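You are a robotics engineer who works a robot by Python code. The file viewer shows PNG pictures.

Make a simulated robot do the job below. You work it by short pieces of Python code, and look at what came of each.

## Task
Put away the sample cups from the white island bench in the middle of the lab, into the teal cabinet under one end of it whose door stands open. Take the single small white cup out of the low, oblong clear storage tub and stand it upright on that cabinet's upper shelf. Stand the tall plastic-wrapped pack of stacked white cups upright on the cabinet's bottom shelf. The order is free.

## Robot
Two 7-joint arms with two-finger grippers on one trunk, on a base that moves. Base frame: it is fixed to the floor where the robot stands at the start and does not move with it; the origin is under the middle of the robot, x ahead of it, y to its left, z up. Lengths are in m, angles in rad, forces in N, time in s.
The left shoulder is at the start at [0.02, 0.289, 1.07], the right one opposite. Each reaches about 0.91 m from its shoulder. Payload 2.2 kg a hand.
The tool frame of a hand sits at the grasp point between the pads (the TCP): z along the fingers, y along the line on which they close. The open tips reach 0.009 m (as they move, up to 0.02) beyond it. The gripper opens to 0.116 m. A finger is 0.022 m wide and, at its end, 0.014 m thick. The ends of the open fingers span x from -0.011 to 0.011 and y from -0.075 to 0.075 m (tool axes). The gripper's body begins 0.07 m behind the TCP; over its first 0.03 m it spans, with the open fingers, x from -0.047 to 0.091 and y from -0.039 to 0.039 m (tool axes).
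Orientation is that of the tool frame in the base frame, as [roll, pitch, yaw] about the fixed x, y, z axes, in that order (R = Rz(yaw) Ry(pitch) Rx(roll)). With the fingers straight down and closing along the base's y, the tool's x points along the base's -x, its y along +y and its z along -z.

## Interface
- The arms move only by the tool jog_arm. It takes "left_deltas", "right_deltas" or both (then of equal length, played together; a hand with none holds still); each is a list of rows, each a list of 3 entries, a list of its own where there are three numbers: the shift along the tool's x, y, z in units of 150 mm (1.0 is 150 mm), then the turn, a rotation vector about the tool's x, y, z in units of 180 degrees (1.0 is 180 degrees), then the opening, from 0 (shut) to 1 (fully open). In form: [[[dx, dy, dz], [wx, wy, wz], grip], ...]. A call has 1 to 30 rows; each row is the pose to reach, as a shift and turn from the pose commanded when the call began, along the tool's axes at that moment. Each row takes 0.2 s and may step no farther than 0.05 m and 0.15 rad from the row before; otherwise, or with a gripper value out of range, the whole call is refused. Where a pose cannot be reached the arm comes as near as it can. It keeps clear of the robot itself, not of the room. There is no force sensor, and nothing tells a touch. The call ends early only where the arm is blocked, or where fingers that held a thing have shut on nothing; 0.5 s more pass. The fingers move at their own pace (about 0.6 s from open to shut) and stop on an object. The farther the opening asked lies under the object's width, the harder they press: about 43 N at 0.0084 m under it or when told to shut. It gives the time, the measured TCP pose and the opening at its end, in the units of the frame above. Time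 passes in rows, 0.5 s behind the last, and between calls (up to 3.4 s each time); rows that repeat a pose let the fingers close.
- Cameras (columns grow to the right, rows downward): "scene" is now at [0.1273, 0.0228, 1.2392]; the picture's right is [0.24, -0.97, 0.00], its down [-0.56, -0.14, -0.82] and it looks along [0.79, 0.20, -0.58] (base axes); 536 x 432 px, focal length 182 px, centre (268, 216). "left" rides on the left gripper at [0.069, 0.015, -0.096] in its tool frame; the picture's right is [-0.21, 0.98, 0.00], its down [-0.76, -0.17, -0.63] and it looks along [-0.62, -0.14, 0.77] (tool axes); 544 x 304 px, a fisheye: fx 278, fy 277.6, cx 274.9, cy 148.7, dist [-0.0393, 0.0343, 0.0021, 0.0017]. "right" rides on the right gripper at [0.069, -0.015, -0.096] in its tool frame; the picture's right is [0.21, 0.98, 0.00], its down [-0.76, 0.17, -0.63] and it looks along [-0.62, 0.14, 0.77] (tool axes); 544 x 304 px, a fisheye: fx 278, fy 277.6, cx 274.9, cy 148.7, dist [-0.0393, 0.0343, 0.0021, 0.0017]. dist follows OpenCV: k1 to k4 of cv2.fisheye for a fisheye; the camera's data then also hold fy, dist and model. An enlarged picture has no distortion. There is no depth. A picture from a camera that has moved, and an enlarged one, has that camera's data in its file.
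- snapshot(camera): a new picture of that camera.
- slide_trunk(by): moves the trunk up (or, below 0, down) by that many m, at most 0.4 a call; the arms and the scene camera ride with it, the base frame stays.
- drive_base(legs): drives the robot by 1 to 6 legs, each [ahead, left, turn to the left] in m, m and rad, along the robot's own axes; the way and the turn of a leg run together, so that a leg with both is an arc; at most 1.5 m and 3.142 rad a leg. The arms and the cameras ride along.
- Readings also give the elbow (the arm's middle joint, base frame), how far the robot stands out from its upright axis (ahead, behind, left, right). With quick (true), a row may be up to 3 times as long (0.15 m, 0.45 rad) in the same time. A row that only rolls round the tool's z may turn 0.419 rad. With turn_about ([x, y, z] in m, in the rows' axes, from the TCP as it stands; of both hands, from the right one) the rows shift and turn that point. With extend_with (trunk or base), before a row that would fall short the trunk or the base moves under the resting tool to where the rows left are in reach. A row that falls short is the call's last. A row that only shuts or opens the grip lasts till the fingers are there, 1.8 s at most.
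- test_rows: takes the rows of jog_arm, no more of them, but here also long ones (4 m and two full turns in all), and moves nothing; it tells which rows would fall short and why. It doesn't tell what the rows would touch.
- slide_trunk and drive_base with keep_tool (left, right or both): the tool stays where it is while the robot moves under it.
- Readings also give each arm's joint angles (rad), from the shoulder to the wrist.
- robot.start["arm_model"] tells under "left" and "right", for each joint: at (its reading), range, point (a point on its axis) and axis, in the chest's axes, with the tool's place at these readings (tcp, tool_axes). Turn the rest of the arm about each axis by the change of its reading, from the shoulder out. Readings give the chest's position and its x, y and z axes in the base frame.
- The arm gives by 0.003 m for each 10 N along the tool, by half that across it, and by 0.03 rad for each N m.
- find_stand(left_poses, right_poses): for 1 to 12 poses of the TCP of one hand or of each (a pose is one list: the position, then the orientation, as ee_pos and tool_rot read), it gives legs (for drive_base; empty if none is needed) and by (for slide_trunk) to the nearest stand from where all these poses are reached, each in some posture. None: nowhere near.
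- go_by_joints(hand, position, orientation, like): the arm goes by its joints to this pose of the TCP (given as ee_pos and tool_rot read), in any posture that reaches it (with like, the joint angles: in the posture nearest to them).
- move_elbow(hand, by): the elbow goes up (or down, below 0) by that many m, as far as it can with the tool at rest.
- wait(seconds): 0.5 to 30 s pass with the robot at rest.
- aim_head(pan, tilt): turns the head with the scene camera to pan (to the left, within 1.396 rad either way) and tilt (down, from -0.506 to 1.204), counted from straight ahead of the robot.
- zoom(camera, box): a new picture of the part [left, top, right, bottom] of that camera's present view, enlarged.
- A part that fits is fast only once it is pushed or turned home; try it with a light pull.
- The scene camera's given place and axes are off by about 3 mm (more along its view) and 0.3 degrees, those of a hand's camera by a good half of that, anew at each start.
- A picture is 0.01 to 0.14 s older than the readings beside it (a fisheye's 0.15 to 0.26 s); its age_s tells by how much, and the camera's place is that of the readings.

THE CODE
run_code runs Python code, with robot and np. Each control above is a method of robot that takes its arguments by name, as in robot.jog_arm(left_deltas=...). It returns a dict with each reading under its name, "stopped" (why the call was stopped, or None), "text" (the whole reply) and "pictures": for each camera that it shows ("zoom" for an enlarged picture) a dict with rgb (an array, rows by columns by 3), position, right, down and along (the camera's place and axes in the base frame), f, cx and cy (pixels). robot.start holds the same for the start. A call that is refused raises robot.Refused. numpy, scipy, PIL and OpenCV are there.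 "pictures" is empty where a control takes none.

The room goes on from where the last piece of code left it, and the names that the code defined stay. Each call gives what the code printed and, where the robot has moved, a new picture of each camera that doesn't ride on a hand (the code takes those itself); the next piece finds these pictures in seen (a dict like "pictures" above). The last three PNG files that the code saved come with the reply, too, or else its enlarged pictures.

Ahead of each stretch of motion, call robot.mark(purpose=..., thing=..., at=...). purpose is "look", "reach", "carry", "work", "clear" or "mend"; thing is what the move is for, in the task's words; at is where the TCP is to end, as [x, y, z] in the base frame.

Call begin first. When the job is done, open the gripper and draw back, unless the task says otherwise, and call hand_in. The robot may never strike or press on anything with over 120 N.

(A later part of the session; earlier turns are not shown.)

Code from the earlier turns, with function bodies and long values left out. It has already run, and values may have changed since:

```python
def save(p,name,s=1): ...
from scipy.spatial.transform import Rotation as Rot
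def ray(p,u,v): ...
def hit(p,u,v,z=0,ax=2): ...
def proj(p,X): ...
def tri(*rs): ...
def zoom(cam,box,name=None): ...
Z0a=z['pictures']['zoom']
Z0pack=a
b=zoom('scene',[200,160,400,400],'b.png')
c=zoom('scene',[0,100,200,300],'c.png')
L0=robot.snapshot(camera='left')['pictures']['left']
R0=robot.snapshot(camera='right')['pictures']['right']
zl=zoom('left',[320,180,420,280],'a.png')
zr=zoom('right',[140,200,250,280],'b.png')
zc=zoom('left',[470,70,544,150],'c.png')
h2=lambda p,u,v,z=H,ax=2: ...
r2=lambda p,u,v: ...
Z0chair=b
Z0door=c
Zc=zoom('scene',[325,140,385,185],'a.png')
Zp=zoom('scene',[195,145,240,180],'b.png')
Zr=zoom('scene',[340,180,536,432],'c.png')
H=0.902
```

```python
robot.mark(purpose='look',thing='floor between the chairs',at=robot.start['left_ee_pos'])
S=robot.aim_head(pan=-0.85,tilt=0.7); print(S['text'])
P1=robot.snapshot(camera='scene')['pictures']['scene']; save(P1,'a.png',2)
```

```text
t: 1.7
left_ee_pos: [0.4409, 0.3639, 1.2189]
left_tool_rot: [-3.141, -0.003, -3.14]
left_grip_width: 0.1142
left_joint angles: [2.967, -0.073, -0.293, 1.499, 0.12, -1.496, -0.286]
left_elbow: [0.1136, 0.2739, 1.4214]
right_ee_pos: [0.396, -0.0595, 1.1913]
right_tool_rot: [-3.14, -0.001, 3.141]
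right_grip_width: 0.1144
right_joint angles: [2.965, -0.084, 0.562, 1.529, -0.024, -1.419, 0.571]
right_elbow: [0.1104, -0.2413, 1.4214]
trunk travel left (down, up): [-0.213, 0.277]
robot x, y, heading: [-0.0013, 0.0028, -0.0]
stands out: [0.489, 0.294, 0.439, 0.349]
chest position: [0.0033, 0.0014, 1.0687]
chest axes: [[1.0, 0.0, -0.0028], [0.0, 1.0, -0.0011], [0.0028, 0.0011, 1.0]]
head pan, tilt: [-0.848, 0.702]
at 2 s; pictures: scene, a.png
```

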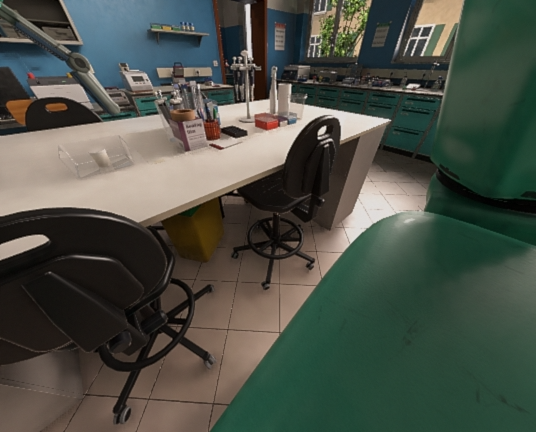

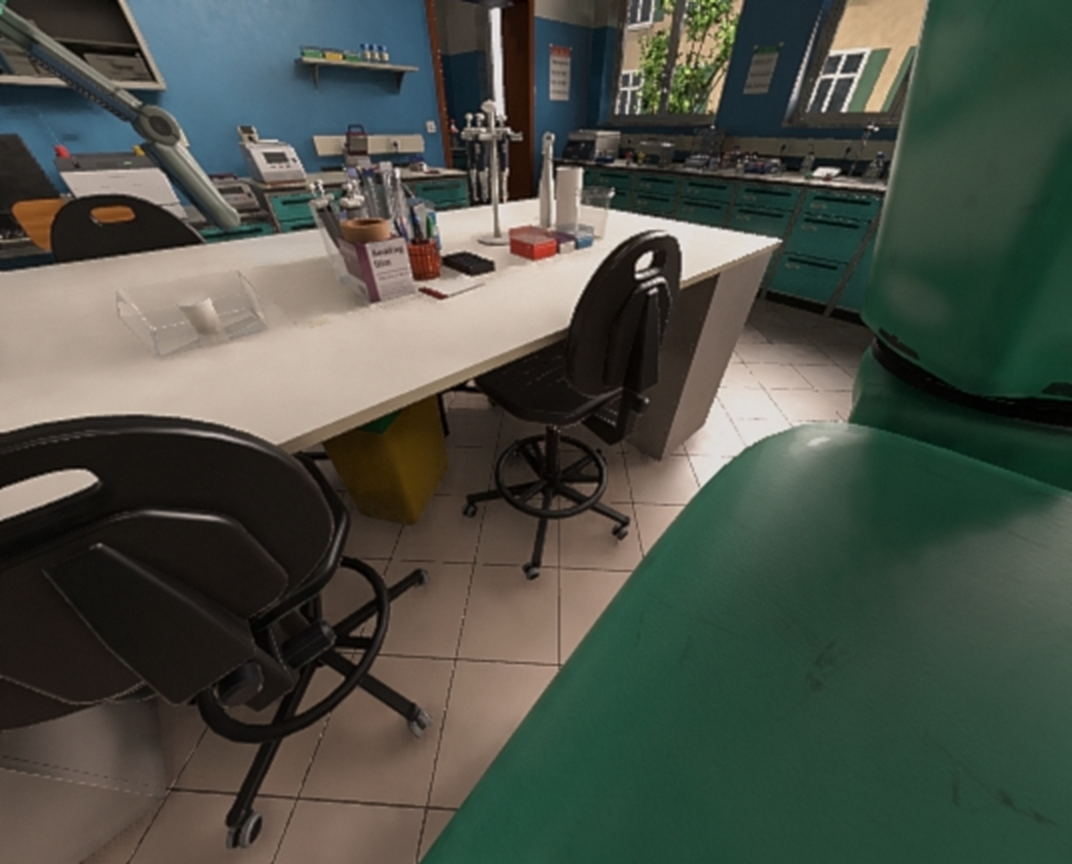

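```python
print(P1['position'],[h2(P1,*q,0) for q in [(243,842),(420,732),(532,578),(620,538),(468,516)]],h2(P1,655,232,1.04), h2(P1,781,240))
AM=robot.start['arm_model']
from scipy.optimize import least_squares
def fkc(hand,q):
    m=AM[hand]; R=np.eye(3); t=np.zeros(3); pts=[]
    for i in range(7):
        pt=np.array(m['point'][i]); ax=np.array(m['axis'][i]); ax=ax/np.linalg.norm(ax)
        pts.append(R@pt+t)
        Ri=Rot.from_rotvec(ax*(q[i]-m['at'][i])).as_matrix()
        t=R@(pt-Ri@pt)+t; R=R@Ri
    return R@np.array(m['tcp'])+t, R@np.array(m['tool_axes']).T, np.array(pts)
def Rz(a): return Rot.from_euler('z',a).as_matrix()
def fk(hand,q,st):
    # st = x,y,heading,chest z
    p,R,pts=fkc(hand,q); B=Rz(st[2]); c=np.array([st[0],st[1],st[3]])+B@np.array([.0047,-.0013,0])
    return B@p+c,B@R,pts@B.T+c
def tool(yaw,pitch,up=True,roll=0):
    y,p=np.radians(yaw),np.radians(pitch)
    z=np.array([np.cos(y)*np.cos(p),np.sin(y)*np.cos(p),-np.sin(p)])
    x=np.array([np.cos(y)*np.sin(p),np.sin(y)*np.sin(p),np.cos(p)])*(1 if up else -1)
    return np.c_[x,np.cross(z,x),z]@Rz(np.radians(roll))
def ik(hand,p,R,st,q0,w=1e-3):
    rg=np.array(AM[hand]['range']); q0=np.clip(q0,rg[:,0]+1e-4,rg[:,1]-1e-4)
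    def f(q):
        a,b,_=fk(hand,q,st); return np.r_[a-p,0.3*Rot.from_matrix(b@R.T).as_rotvec(),w*(q-q0)]
    s=least_squares(f,q0,bounds=(rg[:,0],rg[:,1]),max_nfev=60); return s.x,np.linalg.norm(s.fun[:6])
def iks(hand,p,R,st,n=14):
    rg=np.array(AM[hand]['range']); rs=np.random.RandomState(0); out=[]
    for i in range(n):
        q,e=ik(hand,np.array(p),R,st,rs.uniform(rg[:,0],rg[:,1]))
        if e<2e-3: out.append(q)
    out.sort(key=lambda q:-q[0])
    for q in out: print('  ',np.round(q,2),'elbow',np.round(fk(hand,q,st)[2][3],2))
    return out
rpy=lambda R:Rot.from_matrix(R).as_euler('xyz')
mat=lambda e:Rot.from_euler('xyz',e).as_matrix()
st1=[0.11,-0.28,np.radians(-35),1.069]
print('cup');_=iks('left',[1.055,-.153,.963],tool(-7,45),st1,24)
print('pack up');_=iks('right',[.925,.475,1.04],tool(-42,12),[.34,1.05,np.radians(-35),1.069],20)
print('pack down');_=iks('right',[.925,.475,1.04],tool(-42,12,False),[.34,1.05,np.radians(-35),1.069],20)
r=robot.test_rows(left_deltas=[[[0,0,0.5],[0,0,0.9],1]]);print(r)
```

```text
[ 0.0979 -0.0623  1.2316] [array([0.6081, 0.3473, 0.    ]), array([ 0.4738, -0.0292,  0.    ]), array([ 0.5375, -0.5453,  0.    ]), array([ 0.3897, -0.8945,  0.    ]), array([ 0.9135, -0.5705,  0.    ])] [ 0.5173 -0.9594  1.04  ] [ 0.4064 -1.8132  0.9   ]
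cup
   [2.26 0.61 0.06 1.14 2.13 0.38 0.69] elbow [ 0.62 -0.03  1.24]
   [2.25 0.7  0.21 1.14 1.91 0.46 0.78] elbow [ 0.62 -0.01  1.23]
   [ 2.24  0.43 -0.24  1.14 -0.18 -0.26 -3.  ] elbow [ 0.61 -0.09  1.25]
   [ 2.22  0.35 -0.37  1.14 -2.86  0.26 -0.2 ] elbow [ 0.6  -0.11  1.25]
   [ 2.21  0.33 -0.4   1.14  0.39 -0.27  2.86] elbow [ 0.6  -0.12  1.25]
   [2.17 0.85 0.54 1.14 1.59 0.63 0.84] elbow [0.63 0.03 1.19]
   [2.15 0.87 0.59 1.14 1.56 0.66 0.84] elbow [0.63 0.03 1.19]
   [2.13 0.88 0.62 1.14 1.53 0.67 0.84] elbow [0.63 0.04 1.18]
   [ 2.11  0.9   0.69  1.14 -1.65 -0.7  -2.3 ] elbow [0.63 0.04 1.17]
   [ 2.04  0.95  0.85  1.14 -1.74 -0.77 -2.31] elbow [0.63 0.05 1.16]
   [2.01 0.96 0.9  1.14 1.37 0.79 0.82] elbow [0.63 0.05 1.15]
   [ 2.    0.97  0.93  1.14 -1.78 -0.8  -2.32] elbow [0.63 0.05 1.15]
   [1.94 0.99 1.04 1.14 1.31 0.84 0.81] elbow [0.63 0.06 1.14]
   [ 1.89 -0.   -1.14  1.14 -1.48  0.71 -0.83] elbow [ 0.59 -0.24  1.17]
   [ 1.73 -0.05 -1.42  1.14 -1.25  0.89 -0.78] elbow [ 0.59 -0.26  1.12]
   [1.66 1.03 1.53 1.14 1.11 1.   0.73] elbow [0.64 0.06 1.09]
   [1.65 1.03 1.56 1.14 1.1  1.   0.73] elbow [0.64 0.06 1.09]
   [ 1.62 -0.06 -1.6   1.14 -1.11  0.99 -0.73] elbow [ 0.6  -0.26  1.09]
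   [ 1.4  -0.01 -1.99  1.14  2.33 -1.2   2.57] elbow [ 0.6  -0.24  1.02]
   [-1.15  2.17 -2.2   1.14 -1.79 -0.81 -2.32] elbow [0.63 0.05 1.15]
   [-1.15  2.17 -2.2   1.14 -1.79 -0.81 -2.32] elbow [0.63 0.05 1.15]
pack up
   [ 2.19 -0.4  -0.07  1.2  -2.24 -0.42 -0.47] elbow [0.51 0.75 1.24]
   [2.05 0.05 0.68 1.2  0.69 0.8  2.04] elbow [0.46 0.61 1.22]
   [ 2.03  0.08  0.73  1.2  -2.48 -0.83 -1.14] elbow [0.46 0.6  1.21]
   [2.01 0.1  0.77 1.2  0.65 0.84 1.97] elbow [0.46 0.59 1.21]
   [2.   0.1  0.78 1.2  0.64 0.85 1.96] elbow [0.46 0.59 1.2 ]
   [ 1.95  0.15  0.9   1.2  -2.55 -0.89 -1.26] elbow [0.46 0.58 1.19]
   [ 1.91  0.18  0.98  1.2  -2.59 -0.92 -1.32] elbow [0.45 0.57 1.18]
   [1.67 0.27 1.44 1.2  0.33 1.04 1.52] elbow [0.44 0.54 1.1 ]
   [1.44 0.26 1.84 1.2  0.13 1.09 1.26] elbow [0.45 0.54 1.03]
   [ 1.09  0.    2.57  1.2   2.86 -1.06 -2.4 ] elbow [0.48 0.62 0.93]
   [ 1.09  0.    2.57  1.2  -0.28  1.06  0.74] elbow [0.48 0.62 0.93]
   [ 1.09  0.    2.57  1.2   2.86 -1.06 -2.4 ] elbow [0.48 0.62 0.93]
pack down
   [ 2.08  0.02  0.6   1.2   0.72  0.77 -1.05] elbow [0.47 0.62 1.22]
   [ 1.98  0.12  0.83  1.2  -2.52 -0.87  1.93] elbow [0.46 0.59 1.2 ]
   [ 1.98  0.12  0.83  1.2   0.62  0.87 -1.21] elbow [0.46 0.59 1.2 ]
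   [ 1.97  0.14  0.87  1.2   0.6   0.88 -1.24] elbow [0.46 0.58 1.19]
   [ 1.92  0.18  0.98  1.2   0.55  0.92 -1.31] elbow [0.45 0.57 1.18]
   [ 1.88  0.2   1.04  1.2   0.52  0.94 -1.36] elbow [0.45 0.56 1.17]
   [ 1.4   0.24  1.91  1.2   0.09  1.1  -1.93] elbow [0.45 0.55 1.02]
   [ 1.32  0.21  2.05  1.2   0.01  1.1  -2.03] elbow [0.45 0.56 1.  ]
   [ 1.09  0.    2.57  1.2   2.86 -1.06  0.74] elbow [0.48 0.62 0.93]
   [ 1.09  0.    2.57  1.2   2.86 -1.06  0.74] elbow [0.48 0.62 0.93]
   [ 1.09  0.    2.57  1.2   2.86 -1.06  0.74] elbow [0.48 0.62 0.93]
   [ 1.09  0.    2.57  1.2   2.86 -1.06  0.74] elbow [0.48 0.62 0.93]
{'stopped': None, 'text': 'every row is in reach', 'every row is in reach': '', 'pictures': {}}
at 2 s; pictures: scene
```

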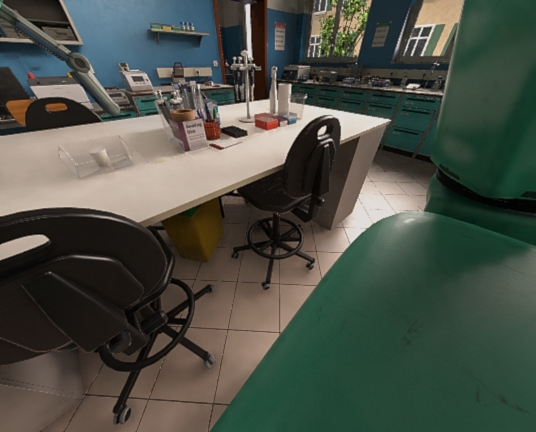

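```python
st3=[1.3,1.32,np.radians(-96),0.86]
print('pack up');_=iks('right',[1.08,.74,.29],tool(-96,15),st3,20)
print('pack down');_=iks('right',[1.08,.74,.29],tool(-96,15,False),st3,12)
print('cup');_=iks('left',[1.15,.73,.5],tool(-115,45),st3,20)
g=zoom('scene',[0,0,160,200],'a.png')
Zc1=zoom('scene',[50,125,145,190],'b.png')
```

```text
pack up
   [ 1.08 -0.25 -0.05  0.93 -2.86 -1.16 -0.12] elbow [1.07 1.02 0.67]
   [ 1.05 -0.4  -0.39  0.93 -2.62 -1.1   0.05] elbow [1.11 1.04 0.67]
   [ 1.    0.04  0.59  0.93 -0.22  1.17  2.67] elbow [0.98 1.04 0.64]
   [ 0.98  0.07  0.67  0.93  2.86 -1.16 -0.52] elbow [0.97 1.04 0.64]
   [ 0.92  0.14  0.87  0.93 -0.42  1.13  2.52] elbow [0.95 1.06 0.62]
   [ 0.9   0.15  0.9   0.93  2.69 -1.12 -0.64] elbow [0.95 1.06 0.62]
   [ 0.88  0.16  0.96  0.93  2.65 -1.11 -0.67] elbow [0.95 1.06 0.62]
   [ 0.74  0.23  1.32  0.93  2.41 -1.01 -0.82] elbow [0.93 1.1  0.59]
   [ 0.7   0.24  1.4   0.93 -0.79  0.98  2.29] elbow [0.93 1.11 0.58]
   [ 0.53  0.23  1.79  0.93  2.09 -0.84 -0.99] elbow [0.94 1.15 0.55]
   [ 0.52  0.23  1.82  0.93 -1.07  0.83  2.14] elbow [0.94 1.15 0.55]
   [ 0.34  0.14  2.28  0.93  1.73 -0.62 -1.11] elbow [0.97 1.19 0.52]
   [ 0.32  0.12  2.32  0.93  1.7  -0.6  -1.11] elbow [0.97 1.19 0.52]
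pack down
   [ 1.01  0.03  0.56  0.93 -0.2   1.17 -0.46] elbow [0.98 1.03 0.65]
   [ 0.91  0.14  0.89  0.93 -0.44  1.12 -0.63] elbow [0.95 1.06 0.62]
   [ 0.71  0.23  1.39  0.93 -0.78  0.99 -0.85] elbow [0.93 1.1  0.58]
   [ 0.67  0.24  1.49  0.93  2.29 -0.96  2.25] elbow [0.93 1.11 0.58]
cup
   [ 1.81 -0.4   0.45  1.33 -2.33 -0.5  -0.88] elbow [1.39 0.96 0.91]
   [ 1.78 -0.34  0.54  1.33  0.81  0.56  2.15] elbow [1.41 0.95 0.9 ]
   [ 1.63 -0.16  0.8   1.33  0.75  0.72  1.87] elbow [1.46 0.92 0.86]
   [ 1.63 -0.16  0.81  1.33 -2.39 -0.73 -1.28] elbow [1.46 0.92 0.86]
   [ 1.62 -0.15  0.83  1.33  0.74  0.74  1.84] elbow [1.47 0.92 0.86]
   [ 1.55 -0.09  0.94  1.33 -2.44 -0.8  -1.4 ] elbow [1.49 0.92 0.84]
   [ 1.53 -0.08  0.97  1.33 -2.45 -0.82 -1.43] elbow [1.49 0.92 0.83]
   [ 1.53 -0.08  0.98  1.33  0.69  0.82  1.71] elbow [1.49 0.92 0.83]
   [ 1.4  -0.01  1.16  1.33 -2.54 -0.91 -1.59] elbow [1.51 0.92 0.79]
   [1.31 0.02 1.29 1.33 0.54 0.97 1.44] elbow [1.52 0.92 0.76]
   [1.24 0.04 1.4  1.33 0.49 1.01 1.35] elbow [1.53 0.93 0.74]
   [1.19 0.05 1.47 1.33 0.46 1.04 1.3 ] elbow [1.53 0.93 0.72]
   [1.   0.04 1.74 1.33 0.31 1.11 1.08] elbow [1.53 0.96 0.67]
   [ 0.48 -0.31  2.57  1.33 -0.22  1.15  0.34] elbow [1.44 1.1  0.57]
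at 2 s; pictures: a.png, b.png
```

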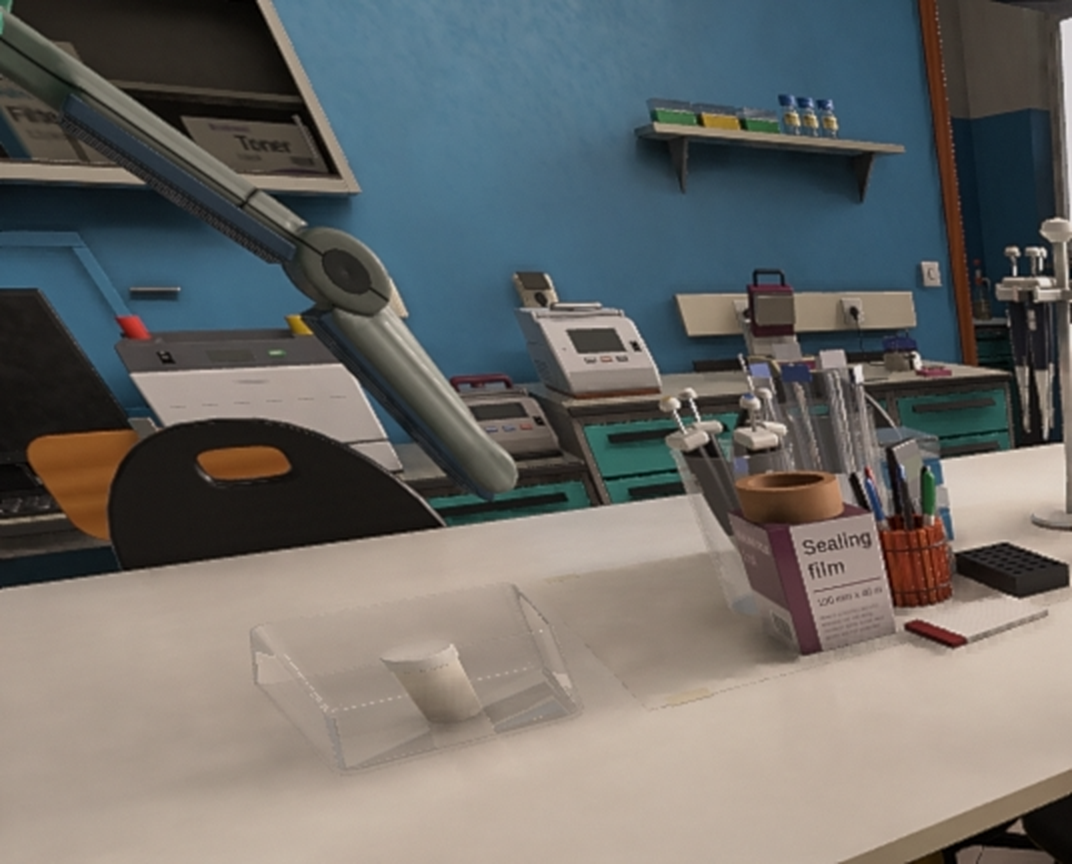

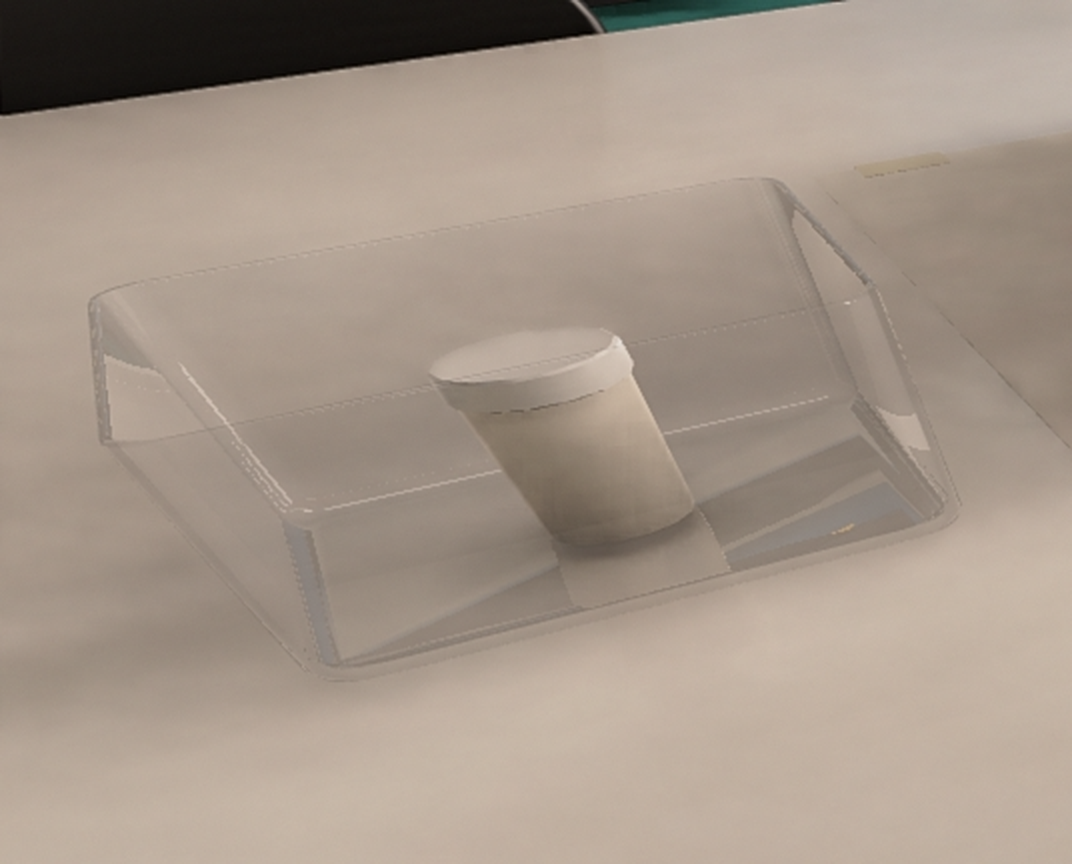

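```python
def leg(a,b):
    th=(b[2]-a[2]+np.pi)%(2*np.pi)-np.pi
    d=Rz(-a[2])[:2,:2]@(np.array(b[:2])-np.array(a[:2]))
    if abs(th)>1e-4:
        V=np.array([[np.sin(th),-(1-np.cos(th))],[1-np.cos(th),np.sin(th)]])/th
        d=np.linalg.solve(V,d)
    return [float(d[0]),float(d[1]),float(th)]
def drive(*ws,**k):
    global S
    a=S['robot x, y, heading'];L=[]
    for w in ws:
        b=[w[0],w[1],np.radians(w[2])];L.append(leg(a,b));a=b
    print(np.round(L,3)); S=robot.drive_base(legs=L,**k); print(S['text'])
def stand(): return list(S['robot x, y, heading'])+[S['chest position'][2]]
robot.mark(purpose='reach',thing='small white cup',at=[1.055,-0.153,0.963])
drive((-0.03,-0.19,-35),(0.11,-0.288,-35))
S=robot.aim_head(pan=0.6,tilt=0.5)
P2=robot.snapshot(camera='scene')['pictures']['scene']
u=proj(P2,[1.06,-.153,.94]);print(u)
Zc2=zoom('scene',[u[0]-38,u[1]-30,u[0]+38,u[1]+30],'a.png')
```

```text
[[ 0.031 -0.196 -0.611]
 [ 0.171  0.     0.   ]]
t: 5.2
left_ee_pos: [0.6812, -0.2344, 1.2187]
left_tool_rot: [-3.14, -0.003, 2.542]
left_grip_width: 0.1142
left_joint angles: [2.967, -0.073, -0.293, 1.499, 0.12, -1.496, -0.286]
left_elbow: [0.356, -0.1243, 1.4218]
right_ee_pos: [0.4067, -0.5576, 1.1912]
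right_tool_rot: [-3.139, -0.004, 2.542]
right_grip_width: 0.1144
right_joint angles: [2.965, -0.084, 0.562, 1.529, -0.024, -1.419, 0.571]
right_elbow: [0.065, -0.5469, 1.4212]
trunk travel left (down, up): [-0.213, 0.277]
robot x, y, heading: [0.1138, -0.2839, -0.599]
stands out: [0.491, 0.304, 0.439, 0.349]
chest position: [0.1167, -0.2871, 1.0697]
chest axes: [[0.8265, -0.5629, -0.0038], [0.5629, 0.8265, -0.0012], [0.0038, -0.0012, 1.0]]
head pan, tilt: [-0.848, 0.702]
[235.6462 189.8463]
at 7 s; pictures: scene, a.png
```

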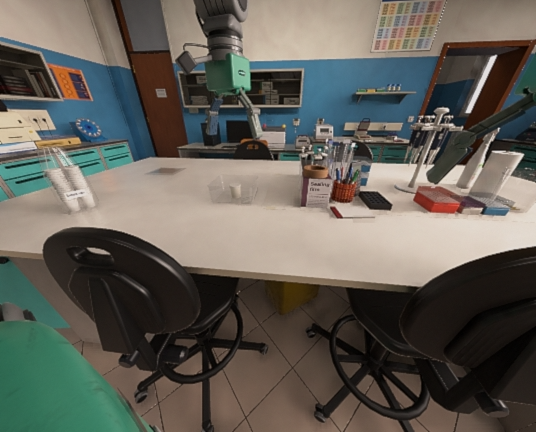

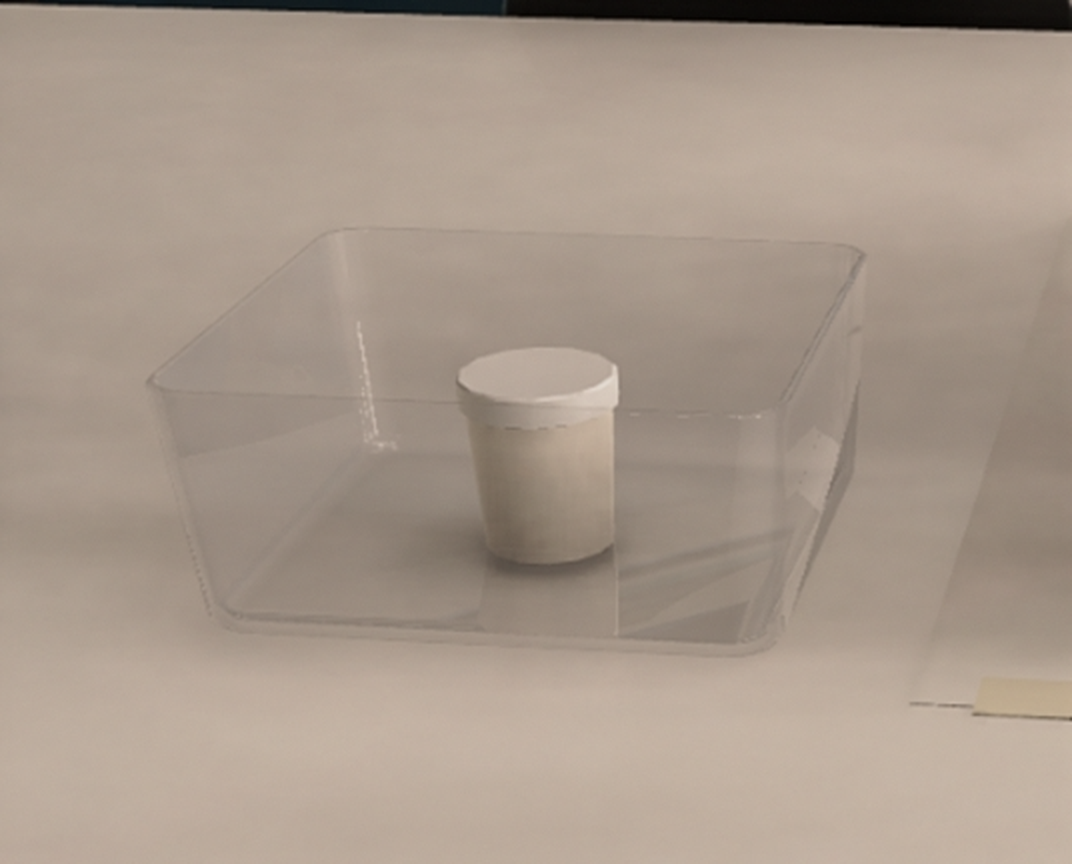

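```python
print('lid',tri(r2(Zc,474,364),r2(Zc2,537,375),r2(Zc1,525,356)))
print('lid',tri(r2(Zc,474,364),r2(Zc2,537,375)))
print('base',tri(r2(Zc,419,583),r2(Zc2,549,540)))
print('rim FL',tri(r2(Zc,78,332),r2(Zc2,146,386)),'FR',tri(r2(Zc,946,434),r2(Zc2,778,418)),'BL',tri(r2(Zc,125,162),r2(Zc2,330,227)),'BR',tri(r2(Zc,878,230),r2(Zc2,870,246)))
print('paper corner',tri(r2(Zc,1025,824),r2(Zc2,910,703)))
Zg=zoom('scene',[150,0,290,150],'a.png')
Zp2=zoom('scene',[25,138,115,222],'b.png')
L2=robot.snapshot(camera='left')['pictures']['left'];u=proj(L2,[1.06,-.153,.94]);print(u)
Zl2=zoom('left',[u[0]-90,u[1]-90,u[0]+90,min(304,u[1]+90)],'c.png')
```

```text
lid (array([ 1.0597, -0.1519,  0.9651]), [0.0017, 0.0009, 0.0026])
lid (array([ 1.0587, -0.1527,  0.9644]), [0.0004, 0.0004])
base (array([ 1.0543, -0.1525,  0.9062]), [0.001, 0.001])
rim FL (array([ 0.9896, -0.0459,  0.9852]), [0.0001, 0.0001]) FR (array([ 0.965 , -0.241 ,  0.9837]), [0.0002, 0.0002]) BL (array([ 1.1597, -0.0632,  0.9853]), [0.0006, 0.0006]) BR (array([ 1.1365, -0.2607,  0.9853]), [0.0003, 0.0003])
paper corner (array([ 0.9407, -0.2797,  0.9006]), [0.0007, 0.0007])
[446.1144 135.9954]
at 7 s; pictures: a.png, b.png, c.png
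```

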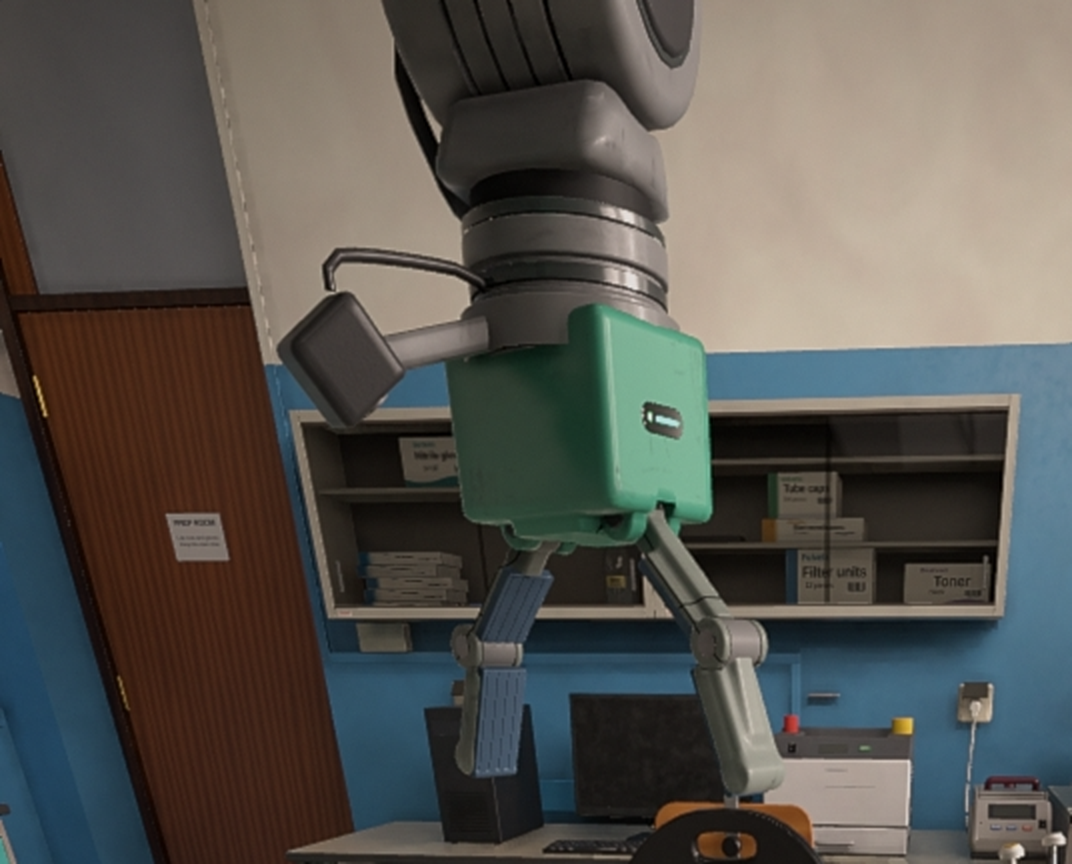

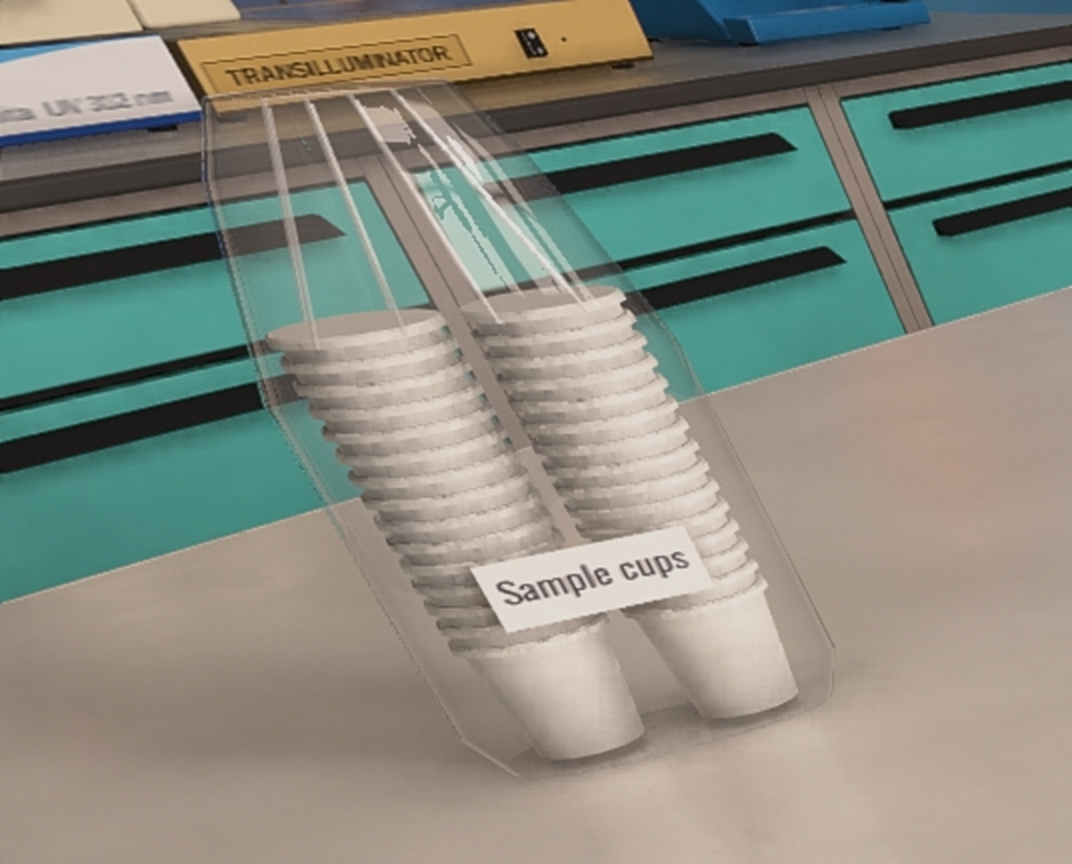

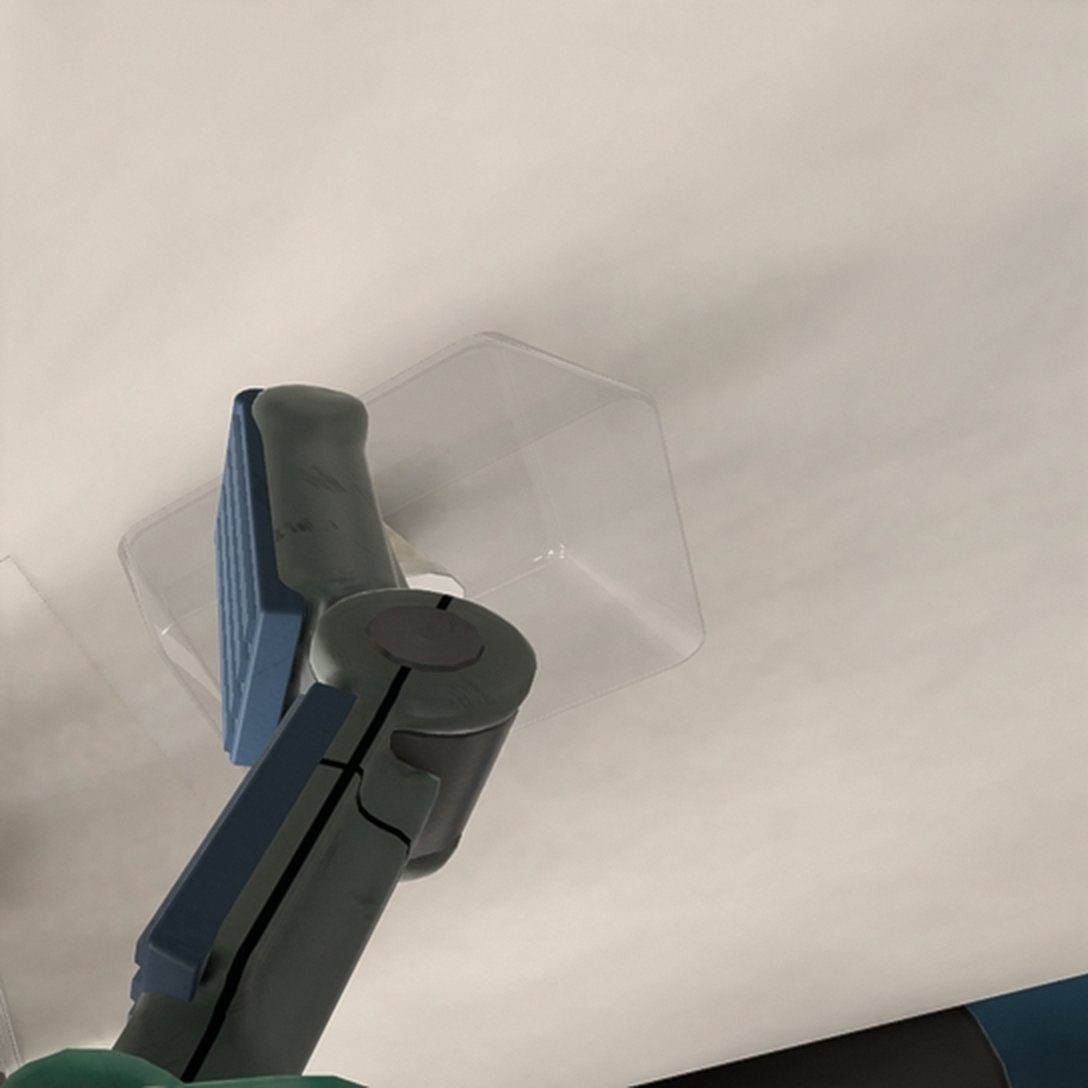

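```python
Rl=mat(S['left_tool_rot']);pl=np.array(S['left_ee_pos'])
def tl(p,u,v,val,ax,R=None,t=None):
    R=Rl if R is None else R;t=pl if t is None else t
    o,d=r2(p,u,v);o=R.T@(o-t);d=R.T@d;return o+d*(val-o[ax])/d[ax]
print(Rl.T@(Zg['position']-pl))
for n,u,v,y in [('near bot',615,510,-.037),('right bot',710,520,-.037),('right top',704,345,-.037),('near top',598,305,-.037),('left bot',465,518,.037),('cam far',278,350,.02),('cam low',345,428,.012),('cam top',342,293,.012),('cable',328,252,.015),('wrist R',700,60,-.02),('wrist L',385,10,.02),('knuckle',640,540,-.03),('tip',755,795,-.065),('pad top',503,670,.057),('pad bot',495,777,.057),('flange R',667,260,-.015),('flange L',462,240,.015)]:
    print(n,tl(Zg,u,v,y,1))
print('stack tops',tri(r2(Z0pack,411,353),r2(Zp2,355,328)),tri(r2(Z0pack,521,341),r2(Zp2,541,300)))
print('label',tri(r2(Z0pack,461,581),r2(Zp2,471,569)),tri(r2(Z0pack,598,615),r2(Zp2,712,585)))
print('top',tri(r2(Z0pack,432,135),r2(Zp2,328,90)))
```

```text
[ 0.3245 -0.3116 -0.0286]
near bot [ 0.032  -0.037  -0.0726]
right bot [-0.0147 -0.037  -0.0741]
right top [-0.0151 -0.037  -0.1207]
near top [ 0.0327 -0.037  -0.1214]
left bot [ 0.0288  0.037  -0.0753]
cam far [ 0.1007  0.02   -0.1063]
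cam low [ 0.0893  0.012  -0.0899]
cam top [ 0.0828  0.012  -0.1208]
cable [ 0.0829  0.015  -0.1298]
wrist R [-0.0397 -0.02   -0.1962]
wrist L [ 0.0477  0.02   -0.1881]
knuckle [ 0.0137 -0.03   -0.0666]
tip [ 0.0005 -0.065   0.0104]
pad top [ 0.0028  0.057  -0.029 ]
pad bot [0.0139 0.057  0.0091]
flange R [-0.0249 -0.015  -0.1467]
flange L [ 0.0346  0.015  -0.143 ]
stack tops (array([0.9115, 0.491 , 1.0748]), [0.0004, 0.0004]) (array([0.9511, 0.4616, 1.0744]), [0.0003, 0.0003])
label (array([0.8893, 0.4729, 0.9904]), [0.0001, 0.0001]) (array([0.9339, 0.434 , 0.9657]), [0.0002, 0.0002])
top (array([0.932 , 0.4773, 1.1521]), [0.0003, 0.0003])
at 7 s; pictures: none, as the robot has not moved
```

```python
cupL=np.array([1.0575,-0.1525,0.9595])
Rc=tool(-7,50); gc=cupL-0.005*Rc[:,2]+0.001*Rc[:,0]
pre=gc-0.14*Rc[:,2]
def preview(hand,q1,st=None,q0=None,n=9):
    st=stand() if st is None else st
    q0=np.array(S[hand+'_joint angles']) if q0 is None else q0
    for s in np.linspace(0,1,n):
        p_,R_,pts=fk(hand,q0+(q1-q0)*s,st);print(' tcp',np.round(p_,2),'z',np.round(R_[:,2],2),'wrist',np.round(pts[5],2),'elbow',np.round(pts[3],2))
print(gc,pre,fk('left',S['left_joint angles'],stand())[0],S['left_ee_pos'])
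for q0 in ([2.2,.85,.6,1.2,1.55,.66,.84],[2.2,.85,.6,1.2,-1.6,-.7,-2.3]):
    q,e=ik('left',pre,Rc,stand(),np.array(q0));print(q,e);preview('left',q)
    print(ik('left',gc,Rc,stand(),q))
```

```text
[ 1.0551 -0.1522  0.964 ] [ 0.9658 -0.1412  1.0712] [ 0.6788 -0.2339  1.2229] [0.6822, -0.2338, 1.2195]
[2.536  0.9602 0.5487 1.4422 1.579  0.9808 0.8412] 2.907040031383062e-06
 tcp [ 0.68 -0.23  1.22] z [ 0. -0. -1.] wrist [ 0.68 -0.23  1.43] elbow [ 0.36 -0.13  1.42]
 tcp [ 0.73 -0.31  1.2 ] z [ 0.1  -0.36 -0.93] wrist [ 0.71 -0.23  1.4 ] elbow [ 0.4  -0.1   1.42]
 tcp [ 0.78 -0.36  1.21] z [ 0.22 -0.64 -0.74] wrist [ 0.73 -0.23  1.37] elbow [ 0.44 -0.08  1.41]
 tcp [ 0.83 -0.39  1.24] z [ 0.37 -0.79 -0.49] wrist [ 0.76 -0.23  1.34] elbow [ 0.47 -0.05  1.39]
 tcp [ 0.89 -0.38  1.25] z [ 0.57 -0.77 -0.29] wrist [ 0.77 -0.22  1.31] elbow [ 0.51 -0.02  1.36]
 tcp [ 0.95 -0.33  1.24] z [ 0.76 -0.62 -0.22] wrist [ 0.79 -0.2   1.29] elbow [0.53 0.01 1.34]
 tcp [ 0.99 -0.27  1.2 ] z [ 0.86 -0.4  -0.31] wrist [ 0.81 -0.18  1.27] elbow [0.55 0.04 1.31]
 tcp [ 0.99 -0.2   1.14] z [ 0.83 -0.2  -0.52] wrist [ 0.82 -0.16  1.25] elbow [0.57 0.07 1.27]
 tcp [ 0.97 -0.14  1.07] z [ 0.64 -0.08 -0.77] wrist [ 0.83 -0.13  1.23] elbow [0.58 0.1  1.24]
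(array([2.1107, 0.8425, 0.6456, 1.0548, 1.7075, 0.7471, 0.684 ]), np.float64(6.923155086365175e-06))
[ 2.5285  0.9675  0.565   1.4424 -1.5723 -0.9898 -2.3003] 2.840046050753714e-06
 tcp [ 0.68 -0.23  1.22] z [ 0. -0. -1.] wrist [ 0.68 -0.23  1.43] elbow [ 0.36 -0.13  1.42]
 tcp [ 0.71 -0.22  1.19] z [ 0.02  0.08 -1.  ] wrist [ 0.71 -0.23  1.4 ] elbow [ 0.4  -0.1   1.42]
 tcp [ 0.75 -0.21  1.16] z [ 0.06  0.13 -0.99] wrist [ 0.73 -0.23  1.37] elbow [ 0.44 -0.08  1.41]
 tcp [ 0.78 -0.2   1.13] z [ 0.13  0.14 -0.98] wrist [ 0.76 -0.23  1.34] elbow [ 0.47 -0.05  1.39]
 tcp [ 0.82 -0.19  1.11] z [ 0.22  0.12 -0.97] wrist [ 0.77 -0.22  1.31] elbow [ 0.51 -0.02  1.36]
 tcp [ 0.86 -0.19  1.09] z [ 0.32  0.08 -0.94] wrist [ 0.79 -0.2   1.29] elbow [0.53 0.01 1.34]
 tcp [ 0.89 -0.18  1.08] z [ 0.42  0.02 -0.91] wrist [ 0.81 -0.18  1.27] elbow [0.56 0.04 1.31]
 tcp [ 0.93 -0.17  1.07] z [ 0.53 -0.04 -0.85] wrist [ 0.82 -0.16  1.25] elbow [0.57 0.07 1.27]
 tcp [ 0.97 -0.14  1.07] z [ 0.64 -0.08 -0.77] wrist [ 0.83 -0.12  1.23] elbow [0.58 0.1  1.24]
(array([ 2.106 ,  0.8469,  0.6586,  1.055 , -1.4445, -0.7526, -2.4563]), np.float64(6.8761946670554e-06))
at 7 s; pictures: none, as the robot has not moved
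```

```python
q,e=ik('left',pre,Rc,stand(),np.array([2.2,.85,.6,1.2,1.55,.66,.84]))
robot.mark(purpose='reach',thing='small white cup',at=gc.tolist())
S=robot.go_by_joints(hand='left',position=pre.tolist(),orientation=rpy(Rc).tolist(),like=q.tolist());print(S['text'])
L3=robot.snapshot(camera='left')['pictures']['left'];save(L3,'a.png',2)
u=proj(L3,[1.0575,-.1525,.9645]);print(u)
Zl3=zoom('left',[u[0]-90,max(0,u[1]-70),u[0]+90,u[1]+110],'b.png')
```

```text
t: 11.7
left_ee_pos: [0.9665, -0.1406, 1.0712]
left_tool_rot: [-3.14, -0.694, -0.125]
left_grip_width: 0.1142
left_joint angles: [2.546, 0.953, 0.553, 1.447, 1.58, 0.993, 0.843]
left_elbow: [0.5767, 0.0962, 1.2415]
right_ee_pos: [0.4061, -0.5572, 1.1915]
right_tool_rot: [-3.139, -0.002, 2.542]
right_grip_width: 0.1144
right_joint angles: [2.969, -0.079, 0.56, 1.534, -0.026, -1.417, 0.567]
right_elbow: [0.0647, -0.5483, 1.4206]
trunk travel left (down, up): [-0.213, 0.277]
robot x, y, heading: [0.1137, -0.2839, -0.599]
stands out: [0.671, 0.303, 0.673, 0.347]
chest position: [0.1168, -0.285, 1.0692]
chest axes: [[0.8266, -0.5629, -0.0032], [0.5628, 0.8266, -0.0032], [0.0044, 0.0009, 1.0]]
head pan, tilt: [0.599, 0.499]
[273.2245  37.8284]
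at 12 s; pictures: scene, a.png, b.png
```

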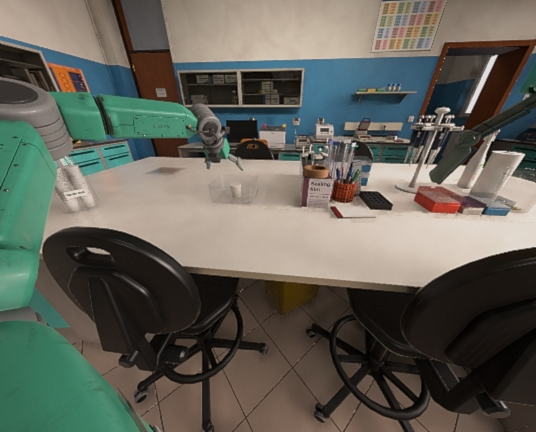

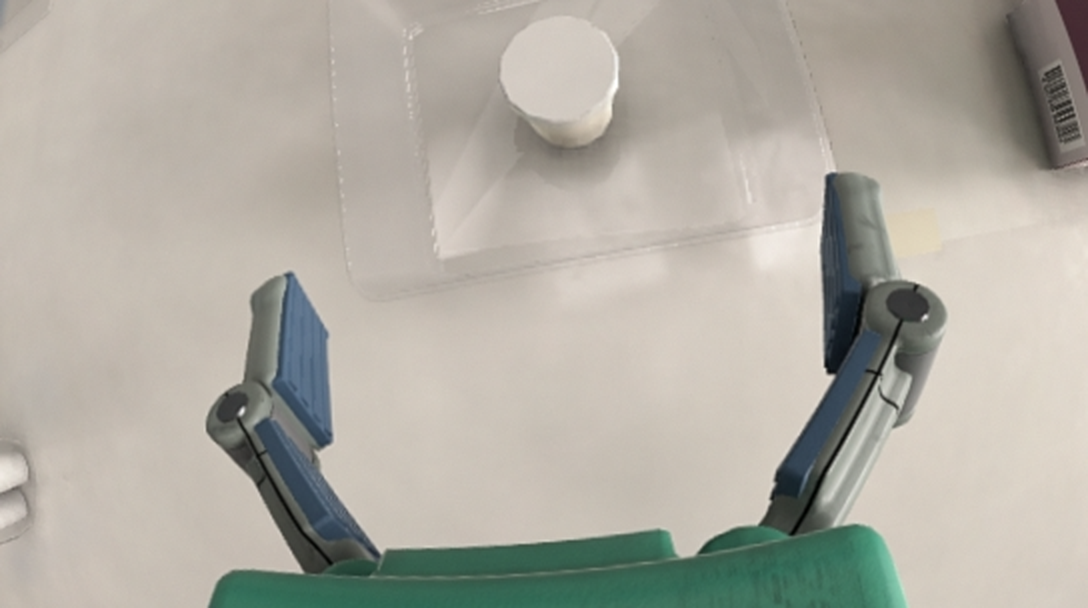

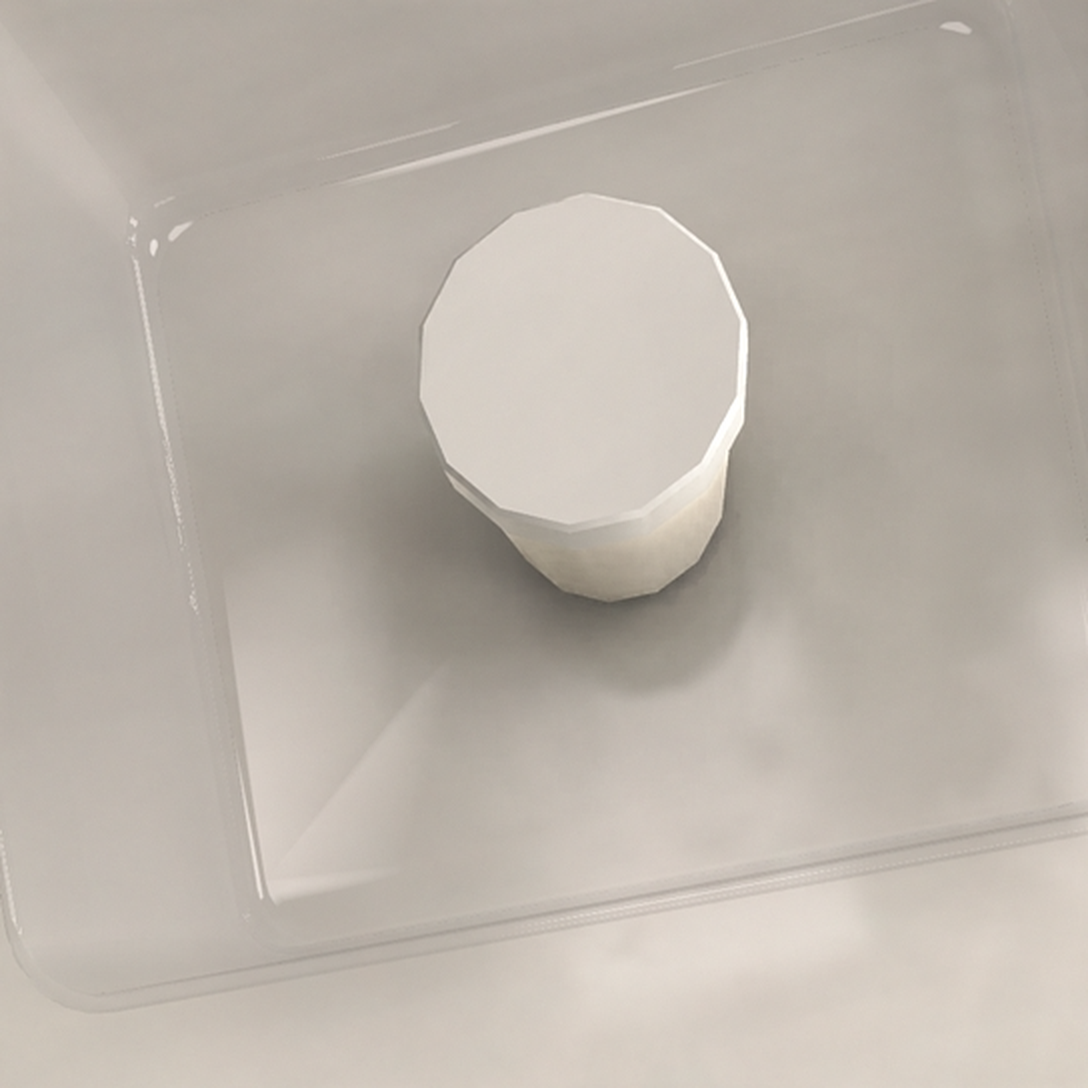

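```python
print(tri(r2(Zc,474,364),r2(Zc2,537,375),r2(Zl3,584,360)))
pts=np.array([h2(Zl3,u,v,0.9645) for u,v in [(587,193),(660,207),(719,253),(748,325),(743,397),(708,464),(647,514),(570,531),(497,515),(443,467),(420,396),(421,325),(454,259),(515,211)]])
cc=pts.mean(0);print(cc,np.linalg.norm(pts-cc,axis=1))
print('rim',h2(Zl3,110,1012,.985),h2(Zl3,600,922,.985),h2(Zl3,1080,832,.985))
print('tips',[tl(L3,u,v,0.009,2,mat(S['left_tool_rot']),np.array(S['left_ee_pos'])) for u,v in [(293,272),(826,174)]])
Zh=zoom('scene',[180,120,280,210],'a.png')
```

```text
(array([ 1.0598, -0.155 ,  0.9641]), [0.002, 0.0025, 0.0044])
[ 1.0599 -0.1586  0.9645] [0.0265 0.0266 0.0268 0.0267 0.0266 0.0266 0.0268 0.0268 0.0271 0.027
 0.0261 0.0267 0.0268 0.0266]
rim [ 0.9811 -0.0634  0.985 ] [ 0.9724 -0.1383  0.985 ] [ 0.9648 -0.205   0.985 ]
tips [array([ 0.0072, -0.064 ,  0.009 ]), array([0.0071, 0.0682, 0.009 ])]
at 12 s; pictures: a.png
```

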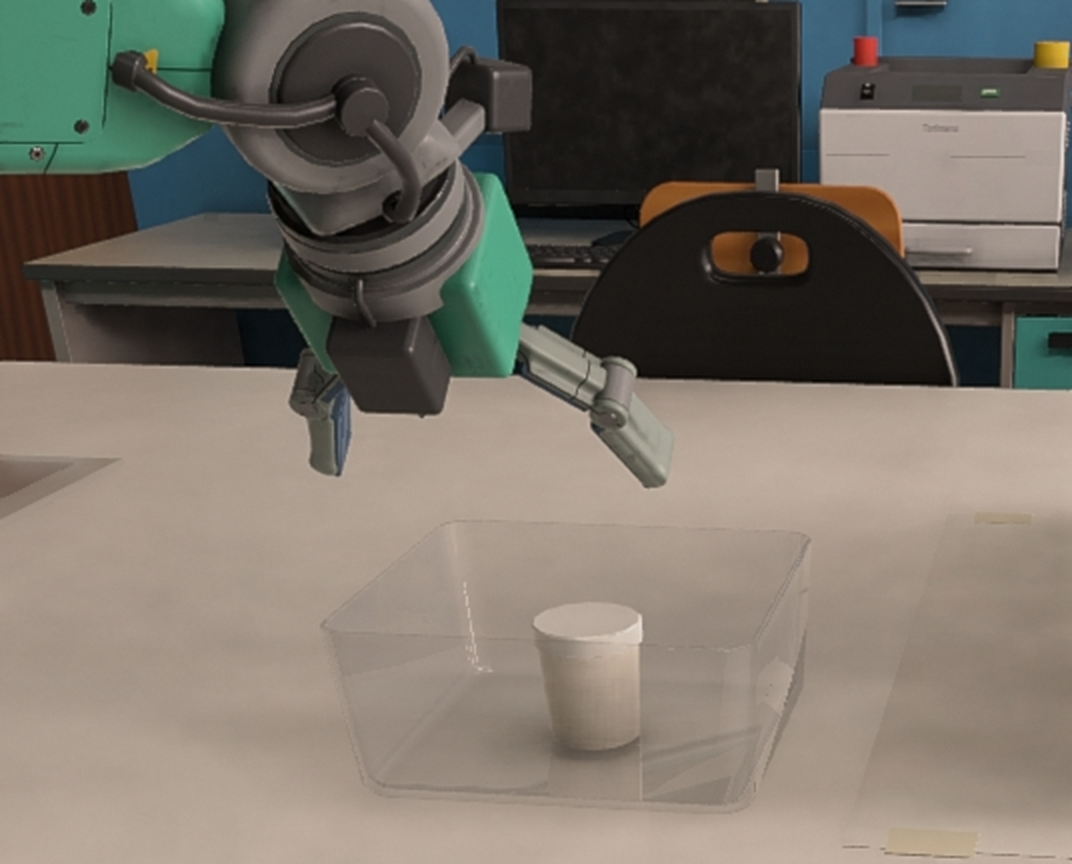

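```python
print('block',tl(Zh,400,412,-0.047,0,mat(S['left_tool_rot']),np.array(S['left_ee_pos'])))
from scipy.spatial.transform import Slerp
from scipy.ndimage import gaussian_filter1d
G={'left':1.0,'right':1.0}
def cur(h): return np.array(S[h+'_ee_pos']),mat(S[h+'_tool_rot'])
def plan(h,wps,v=0.035,w=0.11,blend=0.02,start=None):
    p0,R0_=cur(h) if start is None else start
    Ps=[p0]+[np.array(x[0],float) for x in wps];Rs=[R0_]+[x[1] for x in wps];gs=[G[h]]
    for x in wps: gs.append(x[2] if len(x)>2 else gs[-1])
    T=[0]
    for i in range(len(wps)):
        T.append(T[-1]+max(np.linalg.norm(Ps[i+1]-Ps[i])/v,Rot.from_matrix(Rs[i+1]@Rs[i].T).magnitude()/w,1e-3))
    tt=np.linspace(0,T[-1],400);P=np.c_[[np.interp(tt,T,np.array(Ps)[:,k]) for k in range(3)]].T
    if blend>0 and len(wps)>1:
        ext=np.r_[2*P[0]-P[:0:-1],P,2*P[-1]-P[-2::-1]]
        P=gaussian_filter1d(ext,blend/v/T[-1]*400,axis=0)[399:799]
    n=int(np.ceil(T[-1]))+2
    sp=np.ones(n);sp[0]=sp[-1]=.35
    if n>3: sp[1]=sp[-2]=.75
    ts=np.clip(np.cumsum(sp)/sp.sum()*T[-1],0,T[-1]);sl=Slerp(T,Rot.from_matrix(Rs))
    return [(np.array([np.interp(t,tt,P[:,k]) for k in range(3)]),sl(t).as_matrix(),float(np.interp(t,T,gs))) for t in ts]
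def rows(h,poses):
    p0,R0_=cur(h)
    return [[(R0_.T@(p_-p0)/.15).tolist(),(Rot.from_matrix(R0_.T@R_).as_rotvec()/np.pi).tolist(),g] for p_,R_,g in poses]
def brief(h):
    print('stopped',S['stopped'],'t',S['t']);print({k:S[k] for k in S if k.startswith(h) or k.startswith('chest pos') or k.startswith('trunk')})
def run(h,poses):
    global S
    S=robot.jog_arm(**{h+'_deltas':rows(h,poses)});G[h]=poses[-1][2];brief(h)
    print('err',np.array(S[h+'_ee_pos'])-poses[-1][0],Rot.from_matrix(cur(h)[1]@poses[-1][1].T).as_rotvec())
    if S['stopped'] or not S['text'].startswith('t:'): print(S['text'])
def test(h,poses): print(len(poses),robot.test_rows(**{h+'_deltas':rows(h,poses)})['text'])
def grip(h,g):
    global S
    S=robot.jog_arm(**{h+'_deltas':[[[0,0,0],[0,0,0],g]]});G[h]=g;brief(h)
def snap(c,name=None):
    q=robot.snapshot(camera=c)['pictures'][c]
    if name: save(q,name,2)
    return q
def zat(cam,X,r,name):
    q=snap(cam);u=proj(q,X);hh,ww=q['rgb'].shape[:2];k=.8 if cam=='scene' else 1
    return zoom(cam,[max(0,u[0]-r),max(0,u[1]-r*k),min(ww,u[0]+r),min(hh,u[1]+r*k)],name)
cupL=np.array([1.059,-0.155,0.959])
Rc=tool(-7,53); gc=cupL-0.002*Rc[:,2]+0.001*Rc[:,0]
ps=plan('left',[(gc-0.06*Rc[:,2]+0.006*Rc[:,0],Rc,.72),(gc,Rc,.72)],v=.025);test('left',ps)
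run('left',ps)
L4=snap('left','a.png');Zs=zat('scene',gc,45,'b.png')
```

```text
block [-0.047  -0.0035 -0.0839]
8 every row is in reach
stopped None t 13.8
{'left_ee_pos': [1.0545, -0.153, 0.9804], 'left_tool_rot': [-3.104, -0.664, -0.133], 'left_grip_width': 0.0838, 'left_joint angles': [2.11, 0.799, 0.661, 0.983, 1.763, 0.829, 0.62], 'left_elbow': [0.6318, 0.0104, 1.1904], "left joints allow a turn about the tool's z of": [3.491, -2.443], 'trunk travel left (down, up)': [-0.213, 0.277], 'chest position': [0.1106, -0.2867, 1.07]}
err [-0.0041  0.002   0.0192] [ 0.0273 -0.0219  0.0121]
at 14 s; pictures: scene, a.png, b.png
```

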